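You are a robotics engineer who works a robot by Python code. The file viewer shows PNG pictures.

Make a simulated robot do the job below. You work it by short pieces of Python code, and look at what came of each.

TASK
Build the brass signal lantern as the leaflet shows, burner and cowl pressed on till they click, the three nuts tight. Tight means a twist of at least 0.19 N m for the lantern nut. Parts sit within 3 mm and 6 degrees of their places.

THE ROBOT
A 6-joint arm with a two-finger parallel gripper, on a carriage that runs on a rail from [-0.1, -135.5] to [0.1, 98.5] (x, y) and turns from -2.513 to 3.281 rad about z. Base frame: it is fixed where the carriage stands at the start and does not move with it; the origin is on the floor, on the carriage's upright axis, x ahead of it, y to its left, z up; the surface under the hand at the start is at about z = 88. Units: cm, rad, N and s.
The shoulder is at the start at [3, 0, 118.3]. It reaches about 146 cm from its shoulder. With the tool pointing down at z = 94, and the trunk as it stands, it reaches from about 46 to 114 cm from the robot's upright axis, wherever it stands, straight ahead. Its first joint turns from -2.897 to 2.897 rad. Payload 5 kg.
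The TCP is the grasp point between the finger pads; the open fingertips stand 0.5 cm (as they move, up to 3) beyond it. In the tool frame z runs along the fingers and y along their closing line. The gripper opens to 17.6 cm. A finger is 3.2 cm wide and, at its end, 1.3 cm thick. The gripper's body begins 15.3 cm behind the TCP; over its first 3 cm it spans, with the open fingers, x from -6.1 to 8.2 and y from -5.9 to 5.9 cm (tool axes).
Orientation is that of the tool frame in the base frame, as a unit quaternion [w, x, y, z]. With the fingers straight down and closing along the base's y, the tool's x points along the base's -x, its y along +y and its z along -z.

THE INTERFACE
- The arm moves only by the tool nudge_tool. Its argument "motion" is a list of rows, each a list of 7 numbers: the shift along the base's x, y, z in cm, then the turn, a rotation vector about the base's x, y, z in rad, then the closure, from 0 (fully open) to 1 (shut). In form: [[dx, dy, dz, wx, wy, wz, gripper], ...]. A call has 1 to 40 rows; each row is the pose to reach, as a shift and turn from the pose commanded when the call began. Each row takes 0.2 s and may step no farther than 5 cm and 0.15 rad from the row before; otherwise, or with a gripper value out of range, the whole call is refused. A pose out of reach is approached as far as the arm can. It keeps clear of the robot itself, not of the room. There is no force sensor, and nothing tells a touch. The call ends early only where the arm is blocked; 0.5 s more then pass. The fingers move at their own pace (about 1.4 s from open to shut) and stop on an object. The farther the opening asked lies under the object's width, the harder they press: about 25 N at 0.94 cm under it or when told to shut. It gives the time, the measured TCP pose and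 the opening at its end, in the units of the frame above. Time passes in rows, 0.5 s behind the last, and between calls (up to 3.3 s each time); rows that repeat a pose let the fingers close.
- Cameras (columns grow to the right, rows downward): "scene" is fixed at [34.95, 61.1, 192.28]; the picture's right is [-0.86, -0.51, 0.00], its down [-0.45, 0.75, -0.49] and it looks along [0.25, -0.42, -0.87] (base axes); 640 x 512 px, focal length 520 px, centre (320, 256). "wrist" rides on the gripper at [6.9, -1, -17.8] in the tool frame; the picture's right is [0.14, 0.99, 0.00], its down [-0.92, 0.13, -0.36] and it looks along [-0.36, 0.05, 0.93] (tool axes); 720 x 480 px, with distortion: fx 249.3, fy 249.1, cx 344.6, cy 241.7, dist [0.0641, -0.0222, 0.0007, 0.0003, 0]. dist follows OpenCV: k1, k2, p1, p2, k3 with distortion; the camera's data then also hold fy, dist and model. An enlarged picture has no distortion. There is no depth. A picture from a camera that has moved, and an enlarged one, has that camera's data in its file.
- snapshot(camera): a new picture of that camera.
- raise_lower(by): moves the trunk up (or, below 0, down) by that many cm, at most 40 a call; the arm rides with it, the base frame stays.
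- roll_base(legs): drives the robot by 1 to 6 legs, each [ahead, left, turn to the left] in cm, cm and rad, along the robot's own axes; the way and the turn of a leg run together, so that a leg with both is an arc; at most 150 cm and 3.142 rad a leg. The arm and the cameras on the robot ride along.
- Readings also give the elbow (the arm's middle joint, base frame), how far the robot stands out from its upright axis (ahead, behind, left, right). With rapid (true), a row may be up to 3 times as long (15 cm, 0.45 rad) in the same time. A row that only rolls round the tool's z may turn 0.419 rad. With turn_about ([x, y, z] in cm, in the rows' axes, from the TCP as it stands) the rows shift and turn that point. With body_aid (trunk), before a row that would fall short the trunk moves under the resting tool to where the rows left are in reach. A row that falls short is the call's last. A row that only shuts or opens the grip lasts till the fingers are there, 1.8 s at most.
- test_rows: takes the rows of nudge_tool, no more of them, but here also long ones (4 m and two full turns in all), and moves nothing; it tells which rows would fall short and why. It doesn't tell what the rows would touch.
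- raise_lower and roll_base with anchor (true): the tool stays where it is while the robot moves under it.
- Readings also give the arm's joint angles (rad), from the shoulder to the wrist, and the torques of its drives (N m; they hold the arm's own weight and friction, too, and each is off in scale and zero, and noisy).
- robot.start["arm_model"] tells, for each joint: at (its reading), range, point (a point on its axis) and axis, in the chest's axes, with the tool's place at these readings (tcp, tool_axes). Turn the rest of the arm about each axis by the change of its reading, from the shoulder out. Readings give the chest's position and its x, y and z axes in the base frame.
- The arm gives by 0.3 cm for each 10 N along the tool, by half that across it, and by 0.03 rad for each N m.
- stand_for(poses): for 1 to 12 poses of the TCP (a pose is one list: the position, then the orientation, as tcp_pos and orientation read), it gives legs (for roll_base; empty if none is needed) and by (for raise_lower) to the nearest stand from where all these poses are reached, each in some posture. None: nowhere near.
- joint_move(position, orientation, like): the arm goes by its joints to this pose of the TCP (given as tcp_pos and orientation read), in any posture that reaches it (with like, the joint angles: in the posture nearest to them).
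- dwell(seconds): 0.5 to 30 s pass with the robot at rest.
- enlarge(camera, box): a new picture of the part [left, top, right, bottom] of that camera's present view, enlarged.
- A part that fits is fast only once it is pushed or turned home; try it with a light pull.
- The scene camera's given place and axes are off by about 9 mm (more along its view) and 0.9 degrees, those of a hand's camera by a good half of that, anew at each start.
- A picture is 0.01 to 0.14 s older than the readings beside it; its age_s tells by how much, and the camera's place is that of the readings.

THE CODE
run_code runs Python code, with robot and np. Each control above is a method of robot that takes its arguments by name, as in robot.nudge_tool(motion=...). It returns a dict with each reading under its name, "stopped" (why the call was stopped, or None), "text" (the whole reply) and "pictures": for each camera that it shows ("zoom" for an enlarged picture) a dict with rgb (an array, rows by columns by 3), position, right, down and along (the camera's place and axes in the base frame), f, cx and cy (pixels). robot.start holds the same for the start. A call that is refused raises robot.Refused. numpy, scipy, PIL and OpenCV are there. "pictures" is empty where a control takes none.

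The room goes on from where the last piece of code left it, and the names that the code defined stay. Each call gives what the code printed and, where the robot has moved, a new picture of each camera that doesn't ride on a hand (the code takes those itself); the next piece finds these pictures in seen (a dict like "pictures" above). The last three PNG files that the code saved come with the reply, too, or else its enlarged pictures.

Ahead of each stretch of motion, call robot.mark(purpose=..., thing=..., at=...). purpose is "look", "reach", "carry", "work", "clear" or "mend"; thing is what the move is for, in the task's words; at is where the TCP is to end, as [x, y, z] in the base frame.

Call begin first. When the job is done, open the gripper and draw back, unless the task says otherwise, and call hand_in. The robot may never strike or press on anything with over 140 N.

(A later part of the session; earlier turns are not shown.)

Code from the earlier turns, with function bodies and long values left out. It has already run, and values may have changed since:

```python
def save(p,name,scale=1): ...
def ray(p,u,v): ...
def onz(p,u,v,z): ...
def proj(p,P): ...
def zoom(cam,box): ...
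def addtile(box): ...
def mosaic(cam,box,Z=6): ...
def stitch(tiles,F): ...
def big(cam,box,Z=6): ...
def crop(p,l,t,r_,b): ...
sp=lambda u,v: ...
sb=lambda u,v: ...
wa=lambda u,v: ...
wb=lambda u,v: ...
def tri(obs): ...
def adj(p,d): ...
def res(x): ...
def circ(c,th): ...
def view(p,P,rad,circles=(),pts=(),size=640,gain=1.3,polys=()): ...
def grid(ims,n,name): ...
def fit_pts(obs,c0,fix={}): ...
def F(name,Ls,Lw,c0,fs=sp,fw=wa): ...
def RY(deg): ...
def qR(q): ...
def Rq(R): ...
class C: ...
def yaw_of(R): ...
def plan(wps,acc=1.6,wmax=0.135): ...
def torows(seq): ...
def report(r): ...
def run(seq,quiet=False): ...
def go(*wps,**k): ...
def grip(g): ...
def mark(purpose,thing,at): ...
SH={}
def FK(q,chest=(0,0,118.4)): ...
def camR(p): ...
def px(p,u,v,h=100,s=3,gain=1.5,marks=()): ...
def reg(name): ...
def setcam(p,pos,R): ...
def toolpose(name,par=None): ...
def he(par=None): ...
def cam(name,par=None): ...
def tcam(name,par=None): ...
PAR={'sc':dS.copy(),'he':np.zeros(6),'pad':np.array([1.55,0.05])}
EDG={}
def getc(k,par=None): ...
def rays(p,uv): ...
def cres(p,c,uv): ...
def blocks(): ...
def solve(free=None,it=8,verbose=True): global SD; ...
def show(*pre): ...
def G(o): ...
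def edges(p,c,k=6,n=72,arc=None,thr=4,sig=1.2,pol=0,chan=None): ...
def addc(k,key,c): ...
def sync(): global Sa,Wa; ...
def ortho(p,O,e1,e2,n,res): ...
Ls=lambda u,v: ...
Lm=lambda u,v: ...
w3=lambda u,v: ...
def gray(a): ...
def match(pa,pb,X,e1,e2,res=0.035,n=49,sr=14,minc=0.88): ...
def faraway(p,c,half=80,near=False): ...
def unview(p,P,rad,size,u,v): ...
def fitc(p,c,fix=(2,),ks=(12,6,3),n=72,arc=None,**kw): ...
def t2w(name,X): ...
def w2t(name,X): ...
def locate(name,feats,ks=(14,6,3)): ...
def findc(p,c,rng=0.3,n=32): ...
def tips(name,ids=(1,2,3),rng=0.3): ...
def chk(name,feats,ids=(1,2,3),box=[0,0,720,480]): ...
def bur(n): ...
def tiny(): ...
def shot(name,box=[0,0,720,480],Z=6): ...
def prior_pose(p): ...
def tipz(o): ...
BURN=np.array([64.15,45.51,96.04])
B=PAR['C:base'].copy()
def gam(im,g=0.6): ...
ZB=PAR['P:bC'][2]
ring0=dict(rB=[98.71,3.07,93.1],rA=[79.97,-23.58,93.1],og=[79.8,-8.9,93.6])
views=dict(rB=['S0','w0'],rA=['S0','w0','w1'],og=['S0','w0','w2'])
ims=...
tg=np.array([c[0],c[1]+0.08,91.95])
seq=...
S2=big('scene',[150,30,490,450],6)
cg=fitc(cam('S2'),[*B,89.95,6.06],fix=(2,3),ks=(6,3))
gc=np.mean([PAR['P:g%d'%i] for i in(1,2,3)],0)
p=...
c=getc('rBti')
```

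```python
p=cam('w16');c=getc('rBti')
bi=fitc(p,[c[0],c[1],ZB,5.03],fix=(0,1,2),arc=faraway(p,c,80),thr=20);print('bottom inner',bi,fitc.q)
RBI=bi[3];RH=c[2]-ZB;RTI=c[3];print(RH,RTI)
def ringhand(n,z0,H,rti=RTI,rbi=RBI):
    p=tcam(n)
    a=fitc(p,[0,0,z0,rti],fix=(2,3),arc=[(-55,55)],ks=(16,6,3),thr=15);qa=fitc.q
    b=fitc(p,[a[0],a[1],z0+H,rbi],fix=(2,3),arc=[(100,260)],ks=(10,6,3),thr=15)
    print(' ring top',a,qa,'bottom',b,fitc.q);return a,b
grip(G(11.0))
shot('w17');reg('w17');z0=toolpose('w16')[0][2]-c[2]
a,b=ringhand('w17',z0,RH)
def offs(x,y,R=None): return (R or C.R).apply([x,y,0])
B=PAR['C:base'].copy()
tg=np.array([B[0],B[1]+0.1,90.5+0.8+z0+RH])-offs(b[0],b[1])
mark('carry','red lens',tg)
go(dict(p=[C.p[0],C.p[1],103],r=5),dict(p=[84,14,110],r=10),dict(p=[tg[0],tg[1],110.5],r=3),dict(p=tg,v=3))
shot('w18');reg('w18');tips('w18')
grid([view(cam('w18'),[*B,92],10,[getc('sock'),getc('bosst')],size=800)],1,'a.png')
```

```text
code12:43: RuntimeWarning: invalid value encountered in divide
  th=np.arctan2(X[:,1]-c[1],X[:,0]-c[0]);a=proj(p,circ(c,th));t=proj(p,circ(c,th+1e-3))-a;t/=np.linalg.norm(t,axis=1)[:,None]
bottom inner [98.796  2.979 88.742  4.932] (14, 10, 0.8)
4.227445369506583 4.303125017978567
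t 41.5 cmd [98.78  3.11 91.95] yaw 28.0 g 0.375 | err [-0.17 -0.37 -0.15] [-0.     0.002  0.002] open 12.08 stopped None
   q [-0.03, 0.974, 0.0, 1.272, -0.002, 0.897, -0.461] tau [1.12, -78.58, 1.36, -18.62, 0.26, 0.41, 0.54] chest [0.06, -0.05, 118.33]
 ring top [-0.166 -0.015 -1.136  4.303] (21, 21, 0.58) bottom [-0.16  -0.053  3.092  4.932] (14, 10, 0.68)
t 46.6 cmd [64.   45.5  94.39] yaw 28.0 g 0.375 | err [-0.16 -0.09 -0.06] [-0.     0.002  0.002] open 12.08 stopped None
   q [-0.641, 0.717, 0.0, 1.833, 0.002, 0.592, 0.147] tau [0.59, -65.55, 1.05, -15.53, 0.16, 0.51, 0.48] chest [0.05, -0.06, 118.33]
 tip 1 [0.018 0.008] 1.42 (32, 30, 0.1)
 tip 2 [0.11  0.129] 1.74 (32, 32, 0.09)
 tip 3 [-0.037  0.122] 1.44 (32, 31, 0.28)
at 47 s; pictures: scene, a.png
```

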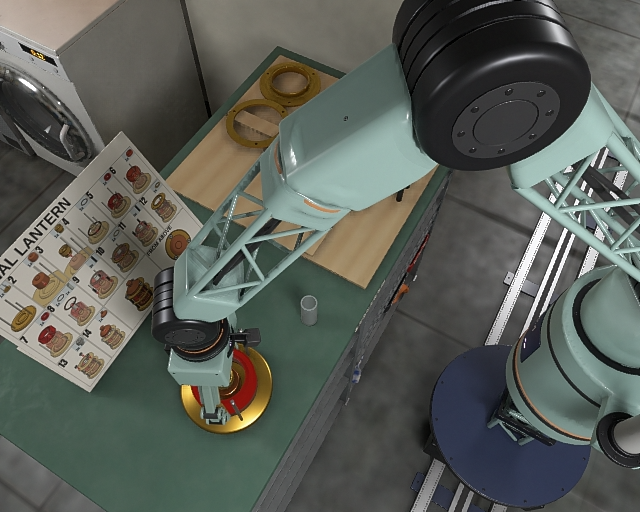

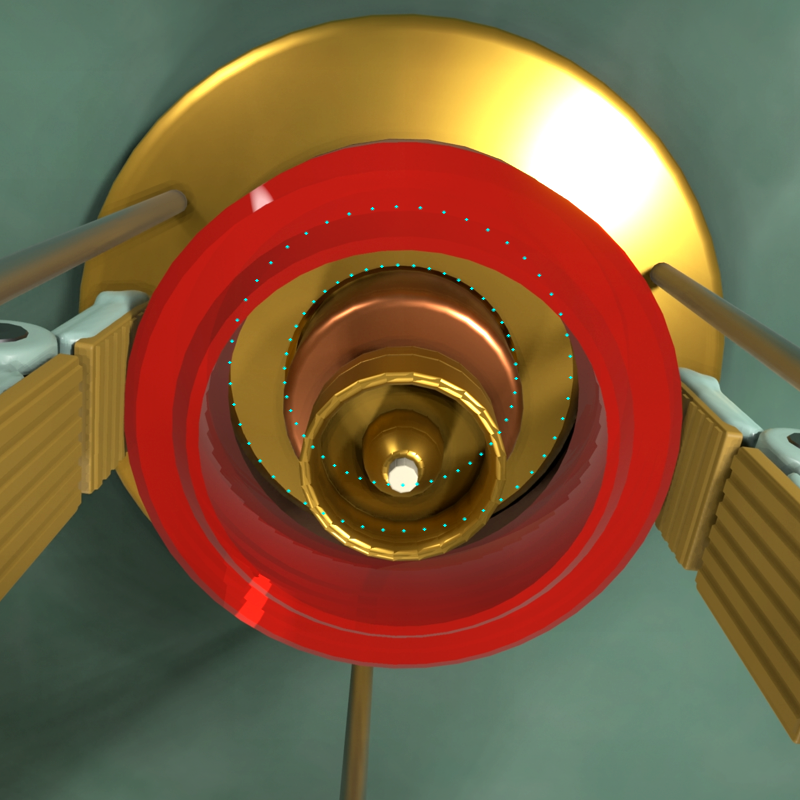

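```python
locate('w18',[('sock',[(160,255)])],ks=(6,3))
p=cam('w16');bi=fitc(p,[c[0],c[1],ZB,5.3],fix=(0,1,2),arc=faraway(p,c,80),thr=20,ks=(25,10,4));print('bottom inner',bi,fitc.q);RBI=bi[3]
a,b=ringhand('w18',z0,RH,RTI,RBI)
bw=t2w('w18',[a[0],a[1],z0+RH]);print(bw,B)
d=np.r_[B-bw[:2],89.93-0.06-bw[2]];print(d)
assert np.abs(d[:2]).max()<0.4
tg=C.p+d
mark('carry','red lens',tg)
go(dict(p=[tg[0],tg[1],C.p[2]-0.55],v=0.8,r=0.3),dict(p=tg,v=0.5))
shot('w19',[200,130,500,380]);reg('w19')
a1=fitc(tcam('w19'),a,fix=(3,),ks=(6,3));print(a1,fitc.q)
tiny()
```

```text
w18 tool [63.95 45.36 94.35] -cmd [-0.05 -0.14 -0.04] [-0.001  0.002  0.003] sd [0.004 0.005 0.003] [np.float64(0.2)]
bottom inner [98.796  2.979 88.742  4.929] (17, 10, 1.29)
 ring top [-0.168 -0.011 -1.136  4.303] (22, 21, 0.57) bottom [-0.105 -0.043  3.092  4.929] (15, 10, 1.07)
[64.096 45.427 91.257] [64.166 45.427]
[ 0.07  -0.    -1.387]
t 47.6 cmd [64.07 45.5  93.  ] yaw 28.0 g 0.375 | err [ 0.   -0.2   0.13] [-0.     0.002  0.002] open 12.08 stopped None
   q [-0.639, 0.735, 0.0, 1.834, 0.0, 0.574, 0.147] tau [0.86, -66.76, 1.36, -14.67, 0.39, 0.41, 0.4] chest [0.06, -0.04, 118.33]
[-0.185 -0.004 -1.002  4.303] (72, 71, 0.25)
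at 48 s; pictures: scene, z.png
```

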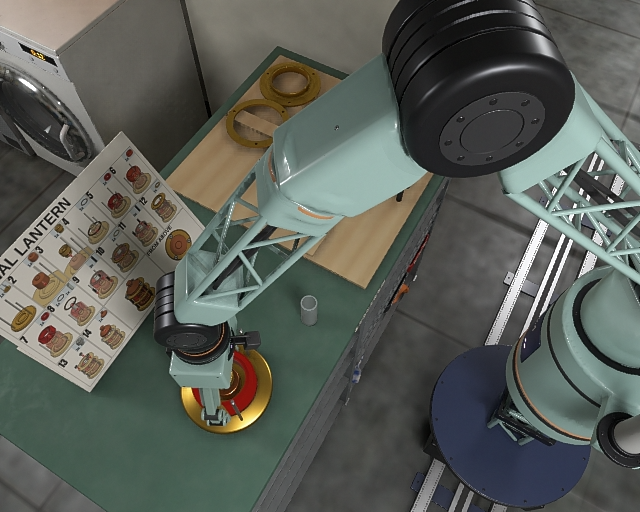

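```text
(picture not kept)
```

```python
mark('clear','red lens',C.p)
grip(G(13.4))
chk('w20',[('sock',[(160,255)])])
a2=fitc(tcam('w20'),a1,fix=(3,),ks=(6,3));print(a2,fitc.q,t2w('w20',a2[:3]))
a3=fitc(tcam('w20'),[*a2[:2],a2[2],4.29],fix=(),ks=(3,3));print(a3,fitc.q)
c=fitc(cam('w16'),getc('rBti'),fix=(3,),ks=(6,3));print('same fit standing on board',c,fitc.q,c[2]-ZB)
tiny()
```

```text
t 48.1 cmd [64.07 45.5  93.  ] yaw 28.0 g 0.239 | err [ 0.02 -0.26 -0.06] [-0.     0.002  0.002] open 13.44 stopped None
   q [-0.637, 0.737, 0.0, 1.834, 0.0, 0.572, 0.145] tau [0.54, -65.1, 1.77, -13.41, 0.28, 0.46, 0.5] chest [0.05, -0.05, 118.33]
 tip 1 [ 0.02  -0.051] 1.41 (31, 29, 0.59)
 tip 3 [ 0.018 -0.021] 1.31 (30, 29, 0.45)
w20 tool [64.14 45.31 92.95] -cmd [ 0.07 -0.19 -0.06] [-0.001  0.002  0.003] sd [0.005 0.005 0.003] [np.float64(0.2)]
[-0.171  0.02  -1.104  4.303] (72, 71, 0.21) [64.282 45.408 94.051]
[ 3.609 -0.507 -9.649  1.989] (72, 71, 0.2)
same fit standing on board [98.802  2.98  92.921  4.303] (71, 71, 0.21) 4.1783184935559206
at 48 s; pictures: scene, z.png
```

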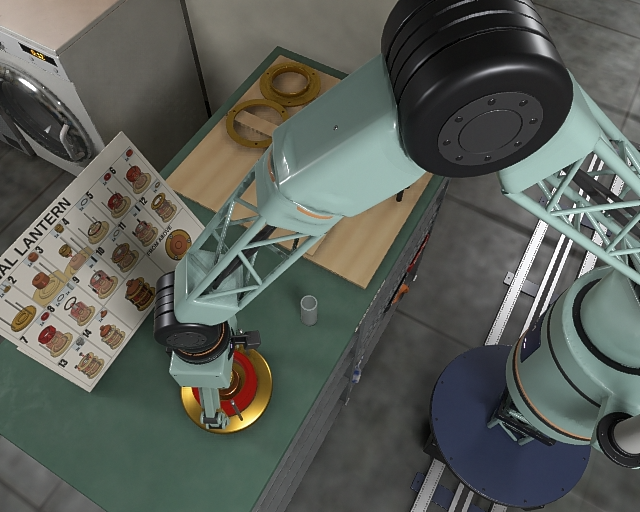

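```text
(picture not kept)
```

```python
L1=t2w('w20',a2[:3])
ob=[]
for s in('S0','S2','w0'):
    p=cam(s);c=fitc(p,[79.9,-9.0,93.45,4.303],fix=(2,3),ks=(14,6,3));print(s,c,fitc.q);ob.append((p,proj(p,c[:3])[0]))
X,e=tri(ob);print(X,e)
PAR['C:og']=X[:2].copy();PAR['Z:ogti']=np.array([X[2],4.303])
for s in('S0','w0','w2'):EDG[s,'ogti']=(edges(cam(s),getc('ogti'),4,72,None if s!='w2' else [(200,270)]),2.0)
solve(lambda q:q in('C:og','Z:ogti'));print(getc('ogti'))
c=getc('ogti')
grid([gam(view(cam(s),c[:3]-[0,0,2],7.5,[c,[c[0],c[1],90.75,6.15]],gain=1.5,size=600)) for s in('S0','w0','w2')],3,'a.png')
```

```text
S0 [79.903 -9.02  93.45   4.303] (72, 72, 0.23)
S2 [79.906 -9.02  93.45   4.303] (72, 72, 0.28)
w0 [79.909 -9.087 93.45   4.303] (71, 71, 0.51)
[79.952 -9.088 93.361] [np.float64(0.007451208180045863), np.float64(0.005224384524738075), np.float64(0.012661664302727197)]
cost 4.0 n 4
[79.953 -9.081 93.365  4.29 ]
at 48 s; pictures: a.png
```

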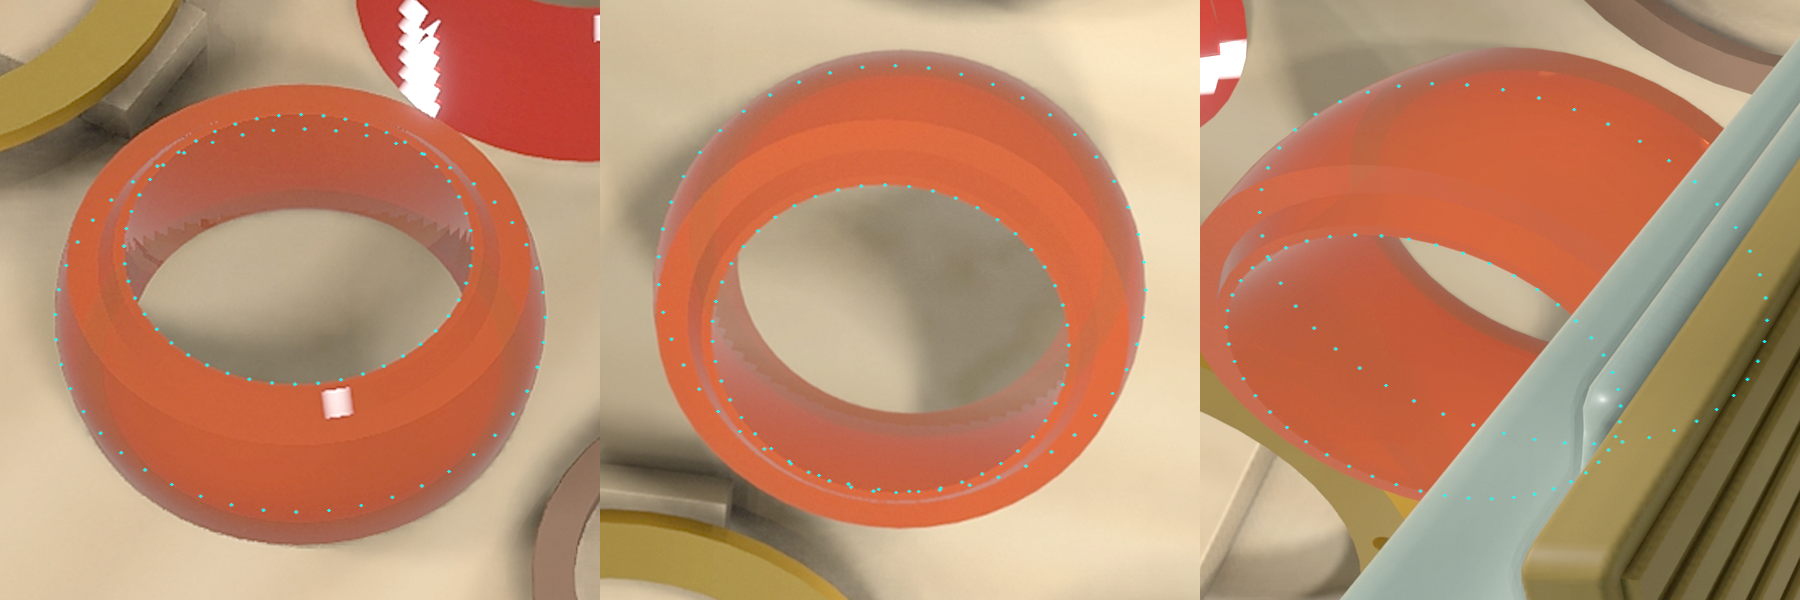

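```python
c=getc('ogti');tg=np.array([c[0]+0.03,c[1]+0.18,91.85])
mark('reach','orange lens',tg)
go(dict(p=[C.p[0],C.p[1],110],r=3),dict(p=[tg[0],tg[1],105],r=7,g=G(13.7),yaw=38),dict(p=tg,v=3))
shot('w21',[100,60,600,420]);reg('w21')
locate('w21',[('ogti',None)],ks=(14,6,3))
print(w2t('w21',getc('ogti')[:3]))
grid([gam(view(cam('w21'),c[:3]-[0,0,2],13,[c],size=800),0.8)],1,'a.png')
```

```text
t 53.4 cmd [79.98 -8.9  91.85] yaw 38.0 g 0.222 | err [ 0.06 -0.16  0.03] [ 0.004  0.001 -0.001] open 13.63 stopped None
   q [0.119, 0.763, 0.0, 1.803, 0.005, 0.578, -0.784] tau [0.53, -67.88, 0.96, -14.41, 0.31, 0.38, 0.44] chest [0.07, -0.06, 118.33]
w21 tool [79.96 -9.03 91.92] -cmd [-0.02 -0.13  0.07] [ 0.003  0.002 -0.003] sd [0.005 0.005 0.011] [np.float64(0.2)]
[ 0.042 -0.03  -1.445]
at 53 s; pictures: scene, a.png
```

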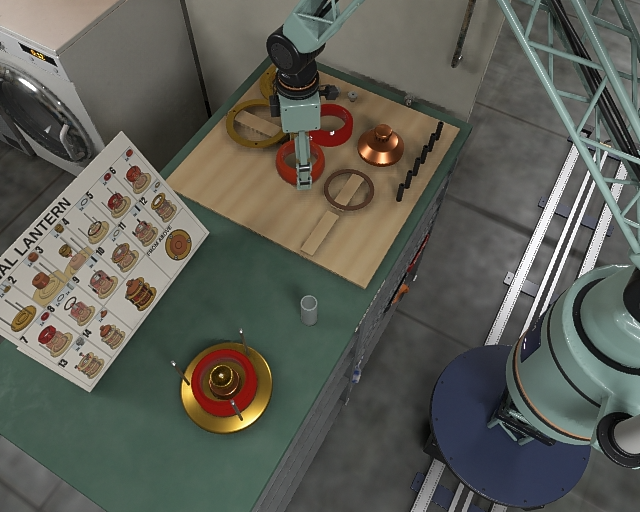

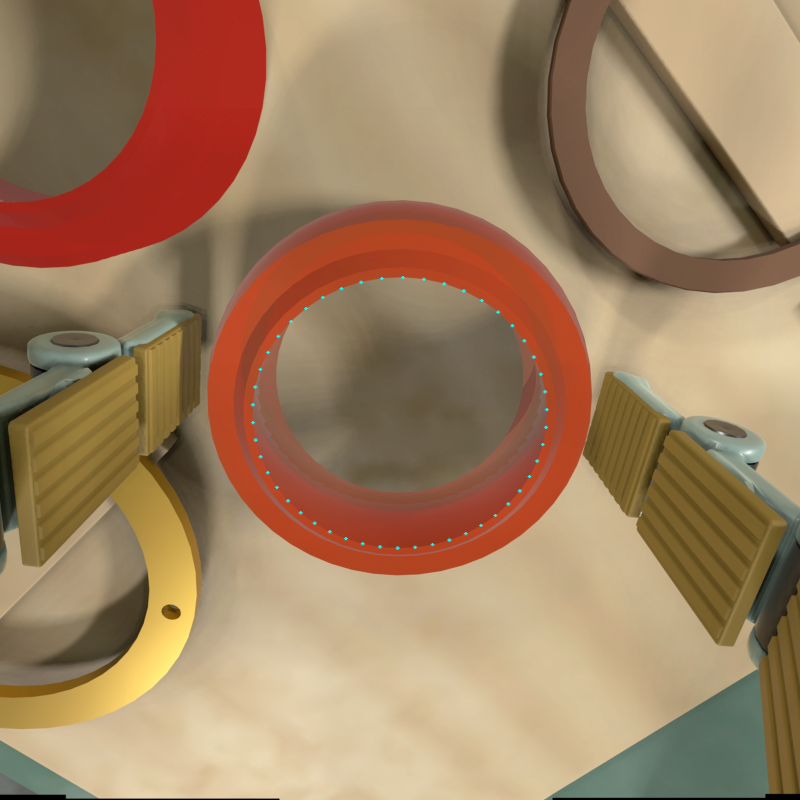

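```python
grip(G(11.0))
def inhand(n,c0,box=[200,130,500,380],ks=(10,5,3),fix=(3,)):
    if n not in SH:shot(n,box);reg(n)
    a=fitc(tcam(n),c0,fix=fix,ks=ks);print(' in hand',a,fitc.q);return a
a=inhand('w22',[0,0,-1.45,4.29]);OH=4.62
tg=np.array([B[0]+0.02,B[1]+0.13,94.1+0.7+a[2]+OH])-offs(a[0],a[1],RY(28))
mark('carry','orange lens',tg)
go(dict(p=[C.p[0],C.p[1],103],r=5),dict(p=[71,20,110.5],r=10,yaw=30),dict(p=[tg[0],tg[1],110.5],r=3,yaw=28),dict(p=tg,v=3))
chk('w23',[('sock',[(160,255)])])
a=inhand('w23',a)
bw=t2w('w23',[a[0],a[1],a[2]+OH]);print(bw,B,L1)
# shoulder of the red lens
for r0,z0_ in((4.95,92.3),(5.7,92.3)):
    ob=[]
    cc=getc('rBti');k='sh%d'%int(r0*10);addc(k,'rB',[cc[0],cc[1],z0_,r0])
    for kk in(10,5,3):
        for s in('w16','w0','S0'):EDG[s,k]=(edges(cam(s),getc(k),kk,60,faraway(cam(s),cc,70,True),thr=1),2.0)
        solve(lambda q:q=='Z:'+k,verbose=False)
    print(getc(k),getc(k)[2]-ZB,[np.median(np.abs(cres(cam(s),getc(k),EDG[s,k][0]))) for s in('w16','w0','S0')])
    for s in('w16','w0','S0'):del EDG[s,k]
grid([view(cam('w23'),[*B,95],10,[getc('sock'),[*L1,4.3]],size=700)],1,'a.png')
```

```text
t 54.1 cmd [79.98 -8.9  91.85] yaw 38.0 g 0.375 | err [-0.07 -0.11  0.13] [ 0.004  0.001 -0.001] open 11.95 stopped None
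   q [0.119, 0.761, 0.0, 1.803, 0.007, 0.579, -0.785] tau [0.1, -65.88, 0.79, -14.14, 0.21, 0.34, 0.56] chest [0.06, -0.05, 118.33]
 in hand [ 0.003  0.004 -1.359  4.29 ] (71, 71, 0.34)
t 59.0 cmd [64.19 45.55 98.06] yaw 28.0 g 0.375 | err [-0.19 -0.05 -0.02] [ 0.002 -0.001  0.   ] open 11.95 stopped None
   q [-0.639, 0.677, 0.0, 1.817, 0.002, 0.648, 0.148] tau [0.78, -64.72, 1.35, -16.69, 0.4, 0.35, 0.37] chest [0.06, -0.05, 118.33]
 tip 1 [ 0.017 -0.039] 1.28 (31, 28, 0.17)
 tip 2 [0.064 0.045] 2.0 (32, 32, 0.04)
 tip 3 [-0.028  0.035] 1.94 (32, 32, 0.24)
w23 tool [64.09 45.52 98.  ] -cmd [-0.1  -0.04 -0.06] [ 0.002  0.001 -0.   ] sd [0.004 0.004 0.006] [np.float64(0.2)]
 in hand [-0.003  0.003 -1.362  4.29 ] (72, 72, 0.3)
[64.087 45.528 94.738] [64.166 45.427] [64.282 45.408 94.051]
[98.796  2.979 92.468  4.978] 3.725752111945866 [np.float64(0.34334708792335755), np.float64(0.2750518254639023), np.float64(0.19389835946170422)]
[98.796  2.979 92.462  5.748] 3.7198770759440976 [np.float64(0.25590594165832836), np.float64(0.32288649431640093), np.float64(0.2998230384002172)]
at 59 s; pictures: scene, a.png
```

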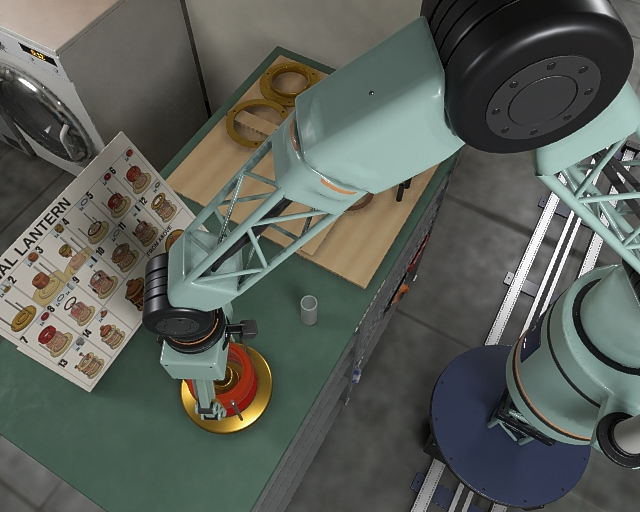

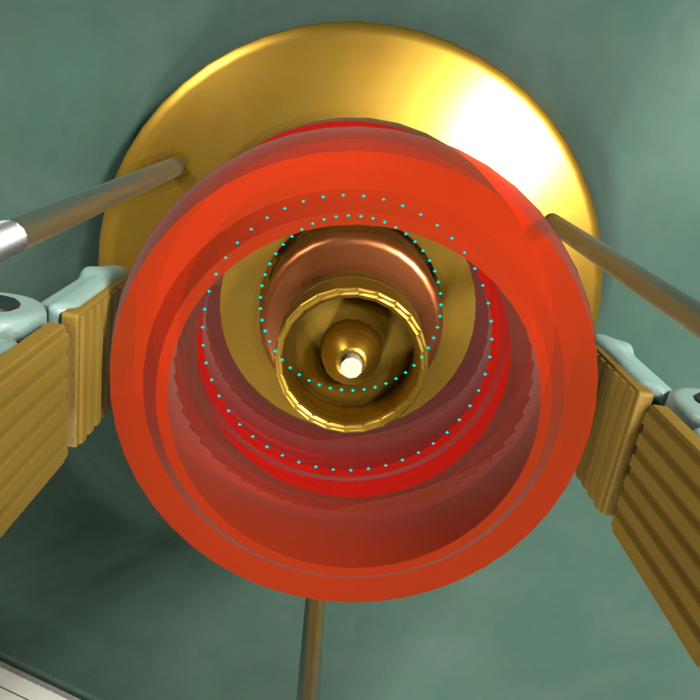

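```python
d=np.r_[np.array([64.19,45.42])-bw[:2],93.5-bw[2]];tg=C.p+d
mark('carry','orange lens',tg)
go(dict(p=[tg[0],tg[1],C.p[2]-0.5],v=0.8,r=0.3),dict(p=tg,v=0.5))
chk('w24',[('sock',[(160,255)])]);a=inhand('w24',a);top=t2w('w24',a[:3]);print(top,top[2]-OH)
assert top[2]-OH<93.75
mark('clear','orange lens',C.p)
grip(G(13.5))
chk('w25',[('sock',[(160,255)])]);a=inhand('w25',a);L2=t2w('w25',a[:3]);print(L2,L2[2]-OH);tiny()
```

```text
t 60.1 cmd [64.29 45.45 96.82] yaw 28.0 g 0.375 | err [-0.03 -0.08 -0.06] [ 0.002 -0.001  0.   ] open 11.95 stopped None
   q [-0.637, 0.691, 0.0, 1.82, 0.002, 0.63, 0.147] tau [0.31, -65.75, 1.61, -16.16, 0.39, 0.37, 0.48] chest [0.06, -0.05, 118.33]
 tip 1 [ 0.047 -0.047] 1.37 (32, 31, 0.34)
 tip 2 [0.089 0.   ] 1.72 (31, 31, 0.13)
 tip 3 [ 0.035 -0.021] 1.81 (31, 30, 0.35)
w24 tool [64.2  45.39 96.79] -cmd [-0.09 -0.05 -0.04] [ 0.002  0.002 -0.   ] sd [0.004 0.005 0.005] [np.float64(0.2)]
 in hand [-0.003  0.003 -1.362  4.29 ] (71, 71, 0.26)
[64.208 45.395 98.15 ] 93.52972707933081
t 60.6 cmd [64.29 45.45 96.82] yaw 28.0 g 0.233 | err [-0.02 -0.07 -0.05] [ 0.002 -0.001  0.   ] open 13.51 stopped None
   q [-0.637, 0.691, 0.0, 1.82, 0.002, 0.63, 0.147] tau [0.26, -63.9, 1.38, -15.16, 0.21, 0.28, 0.53] chest [0.06, -0.05, 118.33]
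 tip 1 [ 0.033 -0.042] 1.41 (31, 30, 0.45)
 tip 2 [ 0.048 -0.027] 1.71 (31, 31, 0.18)
 tip 3 [ 0.033 -0.036] 1.82 (32, 32, 0.41)
w25 tool [64.22 45.4  96.82] -cmd [-0.07 -0.04 -0.  ] [ 0.002  0.001 -0.   ] sd [0.004 0.005 0.005] [np.float64(0.3)]
 in hand [ 0.008 -0.006 -1.22   4.29 ] (72, 72, 0.2)
[64.219 45.392 98.039] 93.41909490771756
at 61 s; pictures: scene, z.png
```

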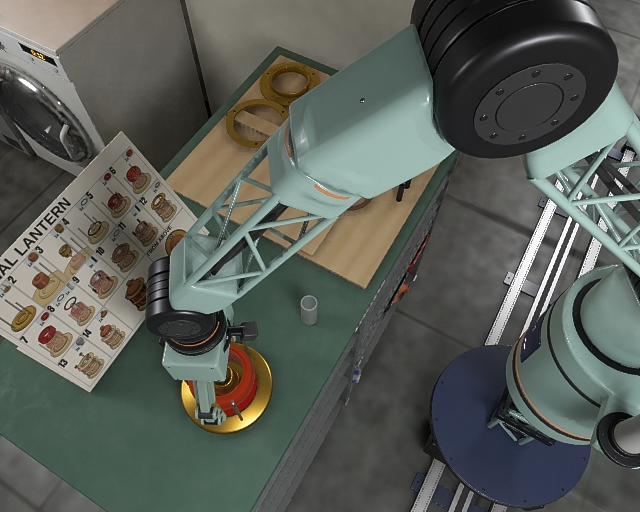

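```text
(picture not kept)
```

```python
c=getc('rAti');tg=np.array([c[0]+0.03,c[1]+0.16,91.9])
mark('reach','red lens',tg)
go(dict(p=[C.p[0],C.p[1],110],r=3),dict(p=[tg[0],tg[1],105],r=7,g=G(13.7)),dict(p=tg,v=3))
shot('w26');reg('w26')
PAR['Z:rAti'][1]=4.29
for s in('S0','w0','w1'):EDG[s,'rAti']=(edges(cam(s),getc('rAti'),4,72),2.0)
solve(lambda q:q in('C:rA','Z:rAti'));print(getc('rAti'))
locate('w26',[('rAti',None)],ks=(14,6,3))
print(w2t('w26',getc('rAti')[:3]))
save(gam(SH['w26']['rgb'],0.8),'a.png',0.36)
```

```text
t 66.2 cmd [ 79.97 -23.43  91.9 ] yaw 28.0 g 0.222 | err [-0.02 -0.16 -0.13] [-0.001  0.006  0.004] open 13.65 stopped None
   q [0.298, 0.794, 0.0, 1.723, 0.0, 0.628, -0.791] tau [0.61, -70.18, 1.1, -15.31, 0.36, 0.44, 0.46] chest [0.07, -0.06, 118.33]
cost 7.0 n 4
[ 79.939 -23.59   93.013   4.298]
w26 tool [ 80.   -23.62  91.55] -cmd [ 0.03 -0.19 -0.35] [-0.001  0.005  0.004] sd [0.009 0.008 0.017] [np.float64(1.3)]
[ 0.045  0.055 -1.461]
at 66 s; pictures: scene, a.png
```

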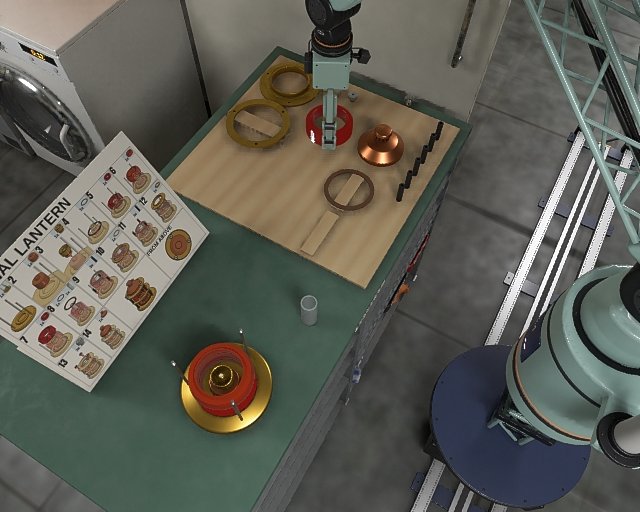

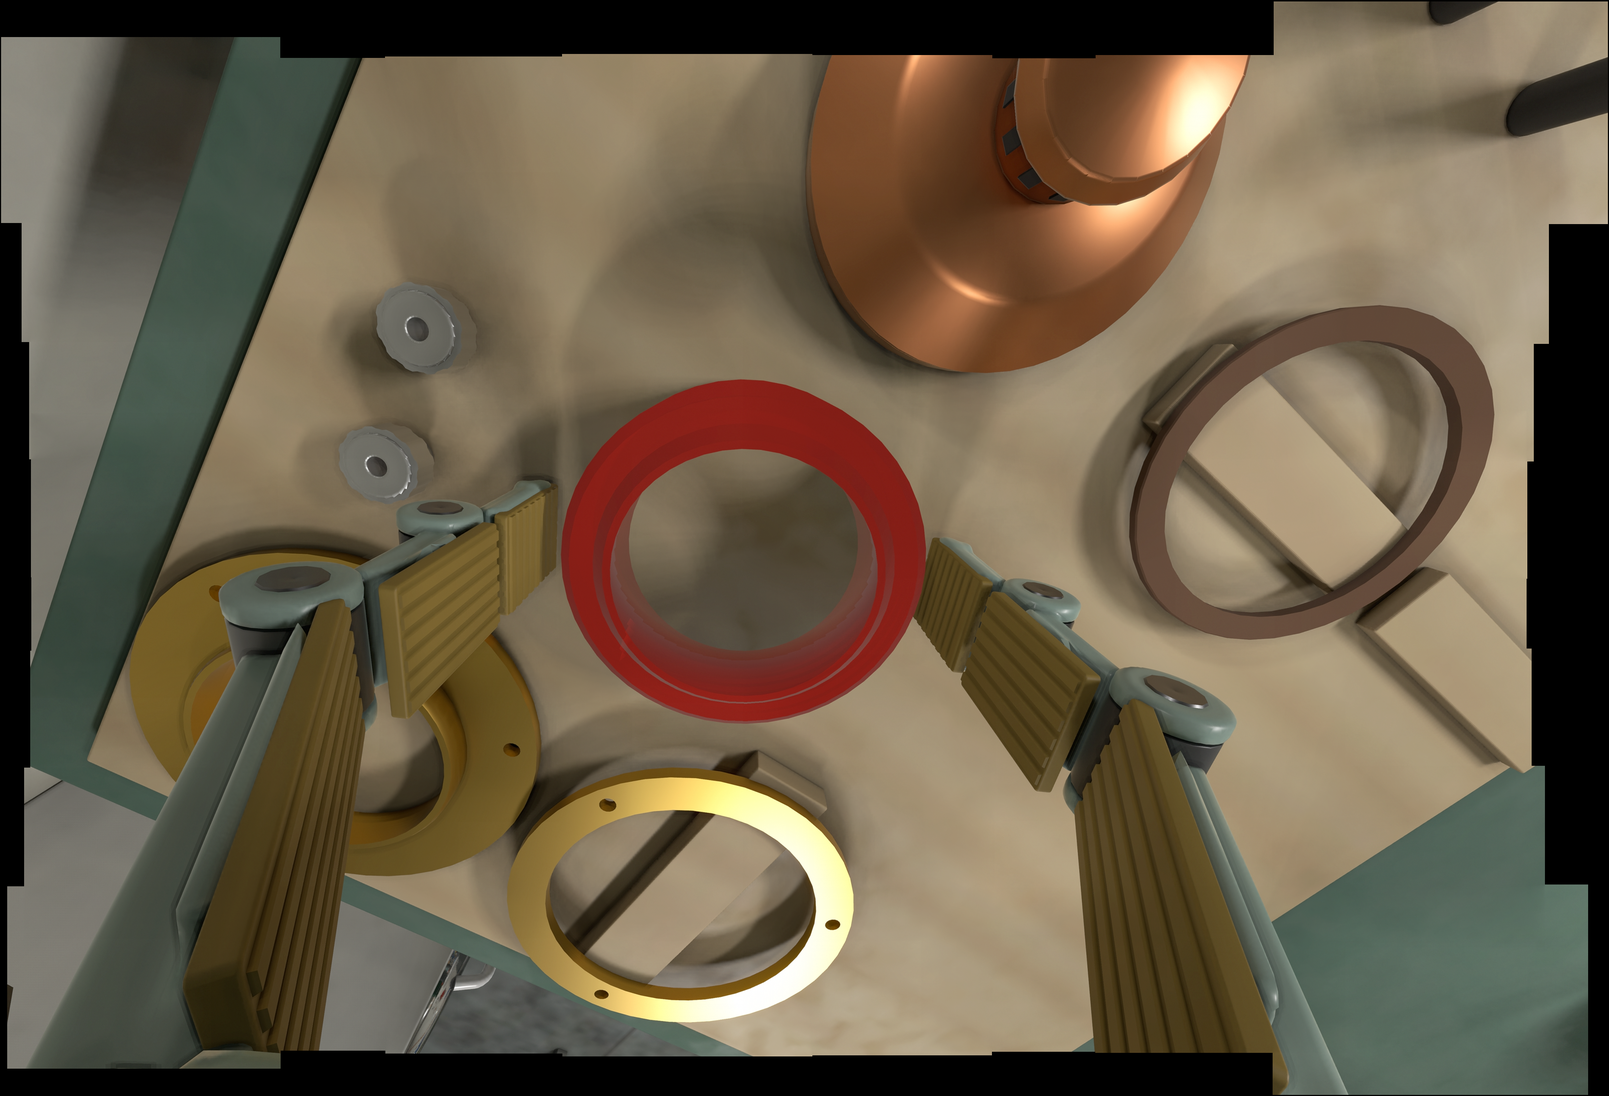

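```python
def reset(n):
    PAR['T:'+n][:]=0
    for k in[k for k in EDG if k[0]==n]:del EDG[k]
def anchor(n,keys,rng=0.4):
    p=cam(n)
    for k in keys:
        c=findc(p,getc(k),rng)
        if c is not None:
            print(' ',k,(c[:2]-getc(k)[:2]).round(2),round(findc.score,2),fitc.q);EDG[n,k]=(edges(p,c,3,24),2.0)
    solve(lambda q:q=='T:'+n,verbose=False)
reset('w26');anchor('w26',['gh1','gh2','gh3','gAi'])
locate('w26',[('rAti',None),('gAi',None),('gAo',None),('gui',None)],ks=(4,3))
solve();show('he','T:w26','C:base','C:rA','Z:rA','C:gA','C:gh','P:r1t','P:r2t','P:r3t')
B=PAR['C:base'].copy()
X=w2t('w26',getc('rAti')[:3]);print(X)
grip(G(11.0))
a=inhand('w27',[X[0],0,X[2],4.295],ks=(5,3));RH=4.26
tg=np.array([B[0]+0.06,B[1]+0.08,98.04+0.7+a[2]+RH])-offs(a[0],a[1])
mark('carry','red lens',tg)
go(dict(p=[C.p[0],C.p[1],103],r=5),dict(p=[71,18,110],r=10),dict(p=[tg[0],tg[1],110],r=3),dict(p=tg,v=3))
chk('w28',[('sock',[(160,255)])])
a=inhand('w28',a,ks=(5,3))
bw=t2w('w28',[a[0],a[1],a[2]+RH]);print(bw,B,L2)
grid([view(cam('w28'),[*B,99],10,[getc('sock'),[*L2,4.3]],size=600)],1,'a.png')
```

```text
gh1 [-0.26 -0.16] 2.0 (32, 32, 0.29)
  gh2 [-0.17 -0.09] 2.0 (32, 32, 0.25)
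  gh3 [-0.17 -0.17] 2.0 (32, 32, 0.52)
  gAi [ 0.07 -0.23] 1.65 (17, 15, 0.28)
w26 tool [ 79.96 -23.62  91.94] -cmd [-0.01 -0.19  0.04] [0.001 0.005 0.004] sd [0.004 0.003 0.006] [np.float64(0.4), np.float64(0.9), np.float64(1.9), np.float64(0.4)]
cost 348.8 n 437
he [-0.05   0.022  0.824 -0.004  0.008 -0.005] [0.038 0.017 0.119 0.001 0.001 0.001]
P:r1t [ 63.938  38.033 103.405] [0.034 0.028 0.12 ]
P:r2t [ 70.713  48.921 103.403] [0.037 0.03  0.12 ]
P:r3t [ 57.897  49.328 103.411] [0.034 0.031 0.12 ]
C:gA [65.957 -8.581] [0.04  0.032]
C:base [64.179 45.429] [0.034 0.028]
C:rA [ 79.933 -23.609] [0.045 0.037]
Z:rAti [92.942  4.294] [0.123 0.004]
Z:rAbo [89.138  6.088] [0.127 0.024]
C:gh1 [103.854 -15.149] [0.052 0.04 ]
C:gh2 [ 92.742 -21.54 ] [0.051 0.039]
C:gh3 [92.772 -8.719] [0.045 0.035]
T:w26 [ 0.017  0.011  0.084  0.001  0.    -0.   ] [0.032 0.032 0.028 0.001 0.001 0.001]
[ 0.004  0.044 -1.057]
t 67.0 cmd [ 79.97 -23.43  91.9 ] yaw 28.0 g 0.375 | err [-0.03 -0.15 -0.08] [-0.001  0.004  0.004] open 12.08 stopped None
   q [0.298, 0.792, 0.0, 1.724, 0.0, 0.627, -0.791] tau [0.77, -69.0, 1.44, -15.2, 0.44, 0.47, 0.37] chest [0.06, -0.05, 118.33]
 in hand [-0.035 -0.006 -1.072  4.295] (72, 72, 0.25)
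t 72.2 cmd [ 64.2   45.5  101.93] yaw 28.0 g 0.375 | err [ 0.14 -0.15 -0.08] [-0.001  0.004  0.004] open 12.08 stopped None
   q [-0.637, 0.635, 0.0, 1.796, 0.003, 0.712, 0.141] tau [-0.02, -65.05, 1.15, -17.14, 0.35, 0.37, 0.49] chest [0.07, -0.04, 118.33]
 tip 1 [-0.385  0.149] 1.31 (19, 16, 0.67)
 tip 2 [ 0.019 -0.055] 2.0 (32, 32, 0.12)
 tip 3 [ 0.056 -0.048] 2.0 (32, 32, 0.37)
w28 tool [ 64.24  45.4  101.96] -cmd [ 0.04 -0.1   0.03] [0.    0.003 0.004] sd [0.007 0.009 0.015] [np.float64(0.7)]
 in hand [-0.039 -0.004 -1.078  4.295] (72, 72, 0.2)
[64.269 45.411 98.777] [64.179 45.429] [64.219 45.392 98.039]
at 72 s; pictures: scene, a.png
```

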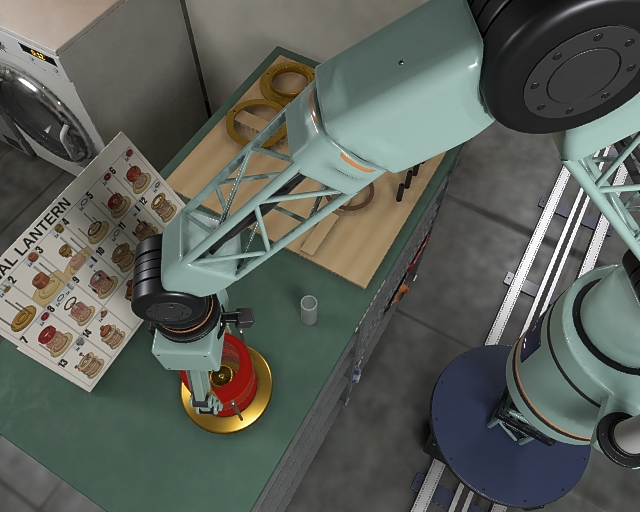

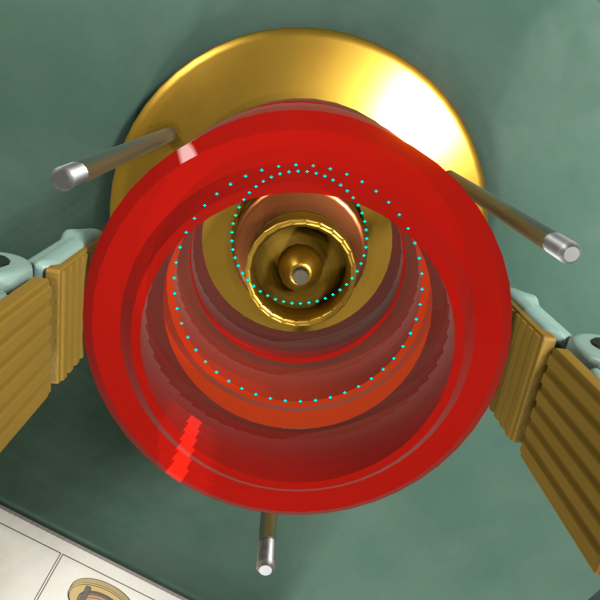

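```python
RH=4.2
tg=C.p+[-0.08,0.01,-1.48]
mark('carry','red lens',tg)
go(dict(p=[tg[0],tg[1],C.p[2]-0.5],v=0.8,r=0.3),dict(p=tg,v=0.5))
def chkt(name,ids=(1,2,3),rng=0.22):
    shot(name);reg(name);tips(name,ids,rng);solve(lambda q:q=='T:'+name,verbose=False)
    t,R=toolpose(name);print(name,'tool',t.round(2),'-cmd',(t-C.p).round(2),(R*C.R.inv()).as_rotvec().round(4),'sd',SD['T:'+name][:3].round(3))
chkt('w29');a=inhand('w29',a,ks=(5,3));top=t2w('w29',a[:3]);print(top,top[2]-RH)
assert top[2]-RH<97.62
mark('clear','red lens',C.p)
grip(G(13.5))
chkt('w30');a=inhand('w30',a,ks=(5,3));L3=t2w('w30',a[:3]);print(L3,L3[2]-RH);tiny()
```

```text
t 73.3 cmd [ 64.12  45.51 100.45] yaw 28.0 g 0.375 | err [ 0.07 -0.11  0.12] [-0.001  0.004  0.004] open 12.08 stopped None
   q [-0.637, 0.649, 0.0, 1.803, 0.003, 0.691, 0.141] tau [0.84, -63.12, 1.22, -16.15, 0.19, -0.12, 0.58] chest [0.05, -0.06, 118.34]
 tip 1 [-0.287  0.097] 1.12 (19, 15, 0.44)
 tip 2 [ 0.102 -0.003] 2.0 (32, 32, 0.05)
 tip 3 [0.067 0.005] 1.99 (32, 32, 0.24)
w29 tool [ 64.17  45.35 100.56] -cmd [ 0.05 -0.16  0.11] [-0.     0.003  0.004] sd [0.007 0.01  0.014]
 in hand [-0.036 -0.004 -1.08   4.295] (72, 71, 0.19)
[ 64.21   45.365 101.642] 97.44153435262474
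t 73.9 cmd [ 64.12  45.51 100.45] yaw 28.0 g 0.233 | err [ 0.03  0.   -0.09] [-0.001  0.004  0.004] open 13.52 stopped None
   q [-0.637, 0.651, 0.0, 1.805, 0.003, 0.689, 0.141] tau [0.84, -62.96, 1.07, -15.79, 0.26, 0.34, 0.44] chest [0.05, -0.05, 118.33]
 tip 1 [-0.013 -0.06 ] 0.94 (27, 27, 0.26)
 tip 2 [-0.031 -0.078] 2.0 (32, 32, 0.13)
 tip 3 [-0.004 -0.064] 2.0 (32, 32, 0.34)
w30 tool [ 64.19  45.37 100.42] -cmd [ 0.06 -0.14 -0.02] [-0.     0.004  0.004] sd [0.005 0.005 0.009]
 in hand [-0.021 -0.004 -1.208  4.295] (72, 71, 0.19)
[ 64.214  45.374 101.632] 97.43220992784916
at 74 s; pictures: scene, z.png
```

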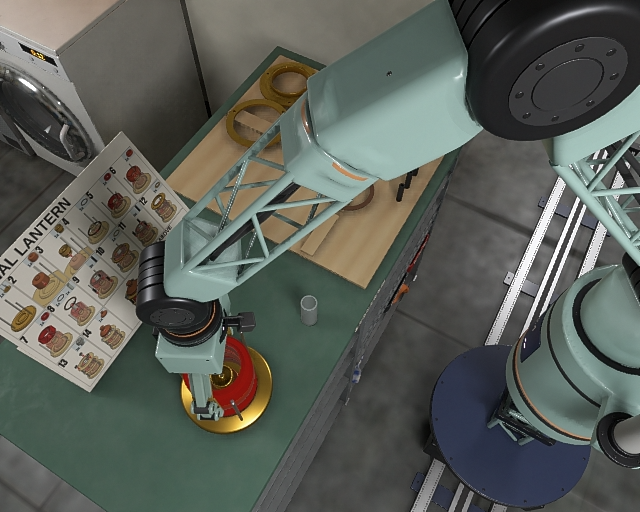

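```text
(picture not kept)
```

```python
c=getc('gAi');print(c);tg=np.array([c[0],c[1]+0.14,91.84])
mark('reach','gasket',tg)
go(dict(p=[C.p[0],C.p[1],109],r=3),dict(p=[tg[0],tg[1],106],r=7,g=G(13.4),yaw=45),dict(p=[tg[0],tg[1],93.5],v=3.5,r=0),dict(p=tg,v=1.2))
shot('w31');reg('w31')
locate('w31',[('gAi',None),('gAo',None)],ks=(12,6,3))
print(w2t('w31',getc('gAi')[:3]))
grid([gam(view(cam('w31'),c[:3],12,[c],size=700),0.8)],1,'a.png')
```

```text
[65.957 -8.581 90.017  5.037]
t 78.8 cmd [65.96 -8.44 91.84] yaw 45.0 g 0.239 | err [ 0.07 -0.09  0.12] [-0.002 -0.001  0.   ] open 13.35 stopped None
   q [0.134, 0.644, 0.0, 2.135, -0.003, 0.361, -0.916] tau [0.35, -56.28, 1.78, -10.68, 0.16, 0.23, 0.6] chest [0.04, -0.05, 118.33]
w31 tool [66.01 -8.58 91.79] -cmd [ 0.05 -0.14 -0.05] [-0.001 -0.001 -0.001] sd [0.005 0.005 0.009] [np.float64(0.4), np.float64(0.8)]
[0.039 0.038 1.77 ]
at 79 s; pictures: scene, a.png
```

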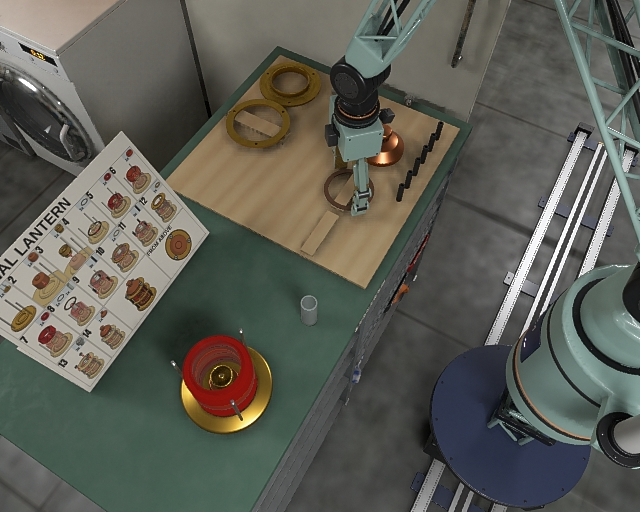

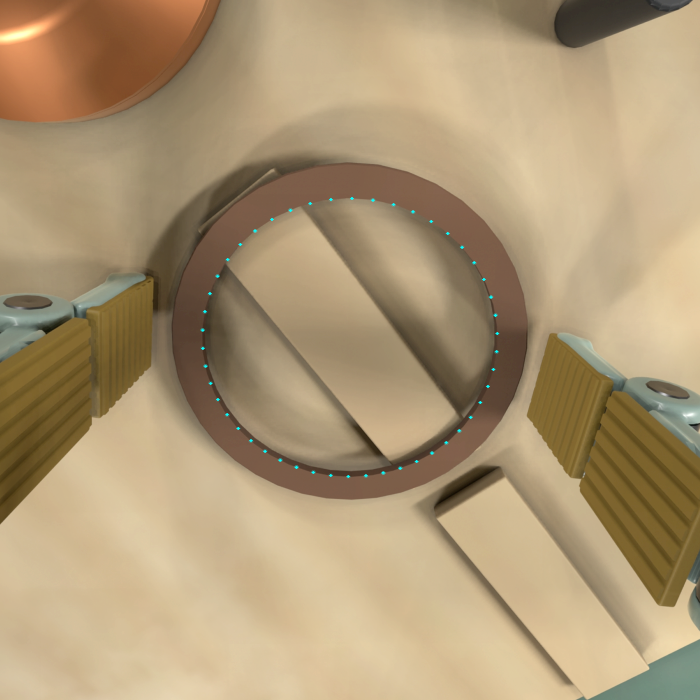

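```python
grip(G(11.1))
a=inhand('w32',[0,0,1.77,5.04],ks=(8,4,3))
tg=np.array([L3[0]-0.02,L3[1]+0.12,104.4])-offs(a[0],a[1],RY(28))
mark('carry','gasket',tg)
go(dict(p=[C.p[0],C.p[1],93.3],v=1.5,r=0),dict(p=[C.p[0],C.p[1],103],r=5),dict(p=[65,22,109],r=10,yaw=30),dict(p=[tg[0],tg[1],109],r=2.5,yaw=28),dict(p=tg,v=2.5))
chkt('w33');a=inhand('w33',a,ks=(5,3));top=t2w('w33',a[:3]);print(top)
l=fitc(cam('w33'),[*L3,4.295],fix=(3,),ks=(6,3));print('lens',l,fitc.q)
grid([view(cam('w33'),[*B,102],10,[l],size=700)],1,'a.png')
```

```text
t 79.5 cmd [65.96 -8.44 91.84] yaw 45.0 g 0.369 | err [ 0.1  -0.17  0.02] [-0.002 -0.001  0.   ] open 11.82 stopped None
   q [0.134, 0.644, 0.0, 2.135, -0.003, 0.36, -0.916] tau [0.46, -56.96, 1.4, -10.63, 0.33, 0.37, 0.56] chest [0.06, -0.05, 118.33]
 in hand [ 0.013 -0.011  1.754  5.04 ] (72, 70, 0.29)
t 83.9 cmd [ 64.2   45.51 104.4 ] yaw 28.0 g 0.369 | err [ 0.08 -0.03  0.  ] [ 0.    -0.002  0.   ] open 11.75 stopped None
   q [-0.639, 0.609, 0.0, 1.782, 0.0, 0.747, 0.154] tau [0.95, -62.07, 1.08, -17.42, 0.32, 0.56, 0.52] chest [0.07, -0.05, 118.33]
 tip 1 [-0.285  0.107] 1.25 (21, 16, 0.69)
 tip 2 [ 0.095 -0.056] 2.0 (32, 32, 0.1)
 tip 3 [ 0.11  -0.047] 2.0 (32, 32, 0.28)
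w33 tool [ 64.22  45.5  104.4 ] -cmd [ 0.02 -0.01  0.  ] [ 0.001 -0.002 -0.002] sd [0.008 0.011 0.02 ]
 in hand [ 0.007 -0.006  1.748  5.04 ] (70, 66, 0.28)
[ 64.223  45.498 102.655]
lens [ 64.218  45.379 101.621   4.295] (72, 71, 0.23)
at 84 s; pictures: scene, a.png
```

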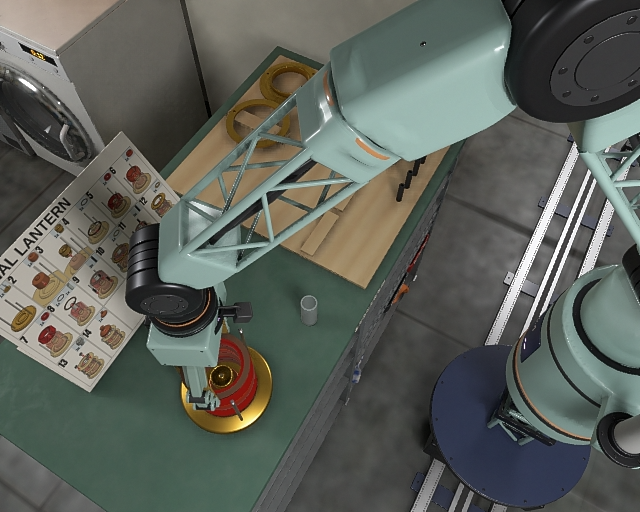

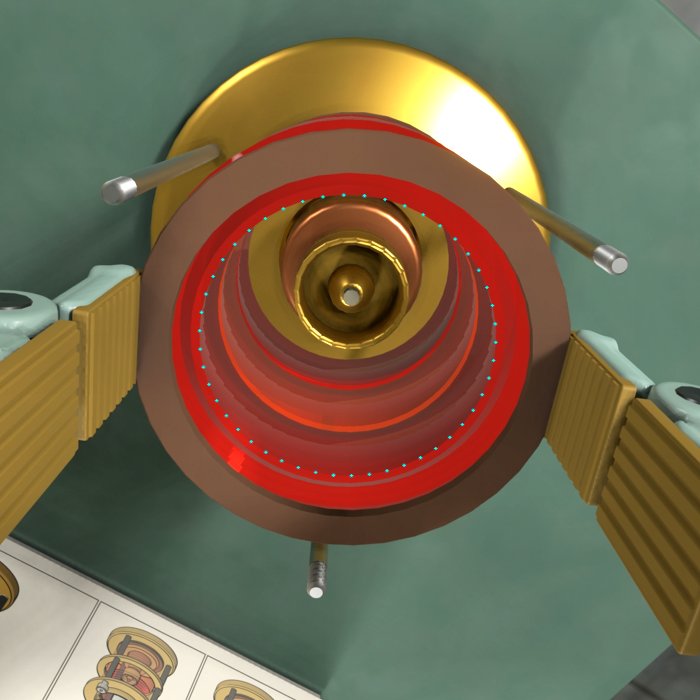

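```python
tg=C.p+[-0.02,-0.11,-1.26]
mark('carry','gasket',tg)
go(dict(p=[tg[0],tg[1],C.p[2]-0.5],v=0.8,r=0.3),dict(p=tg,v=0.5))
chkt('w34');a=inhand('w34',a,ks=(5,3));top=t2w('w34',a[:3]);print(top)
assert top[2]<101.6
mark('clear','gasket',C.p)
grip(G(13.2))
chkt('w35');a=inhand('w35',a,ks=(5,3));G2=t2w('w35',a[:3]);print(G2)
l=fitc(cam('w35'),[*L3,4.295],fix=(3,),ks=(6,3));print('lens',l,fitc.q)
# burner cup: inner radius and floor
p=cam('w15');rim=fitc(p,[*BURN,2.087],fix=(3,),ks=(10,5,3));print('rim',rim,fitc.q)
grid([view(cam('w35'),[*B,101],8,[l],size=700),view(p,rim[:3],2.6,[[*rim[:3],1.8],[*rim[:2],rim[2]-1.3,1.75]],size=700,gain=1.7)],2,'a.png')
```

```text
t 84.7 cmd [ 64.18  45.4  103.14] yaw 28.0 g 0.369 | err [ 0.01 -0.17  0.12] [0. 0. 0.] open 11.75 stopped None
   q [-0.637, 0.62, 0.0, 1.791, 0.0, 0.731, 0.15] tau [1.01, -60.19, 1.2, -16.43, 0.05, 0.22, 0.49] chest [0.06, -0.05, 118.33]
 tip 1 [-0.025 -0.062] 0.97 (23, 21, 0.32)
 tip 2 [-0.113 -0.195] 2.0 (32, 32, 0.25)
 tip 3 [ 0.044 -0.189] 2.0 (32, 32, 0.48)
w34 tool [ 64.18  45.33 103.44] -cmd [-0.   -0.06  0.3 ] [ 0.     0.    -0.002] sd [0.006 0.005 0.012]
 in hand [ 0.008 -0.006  1.747  5.04 ] (71, 67, 0.3)
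[ 64.171  45.326 101.692]
Traceback (most recent call last):
  File "code48", line 6, in <module>
    assert top[2]<101.6
           ^^^^^^^^^^^^
AssertionError
at 85 s; pictures: scene, 2185_zoom.png, 2186_zoom.png, 2187_zoom.png
```

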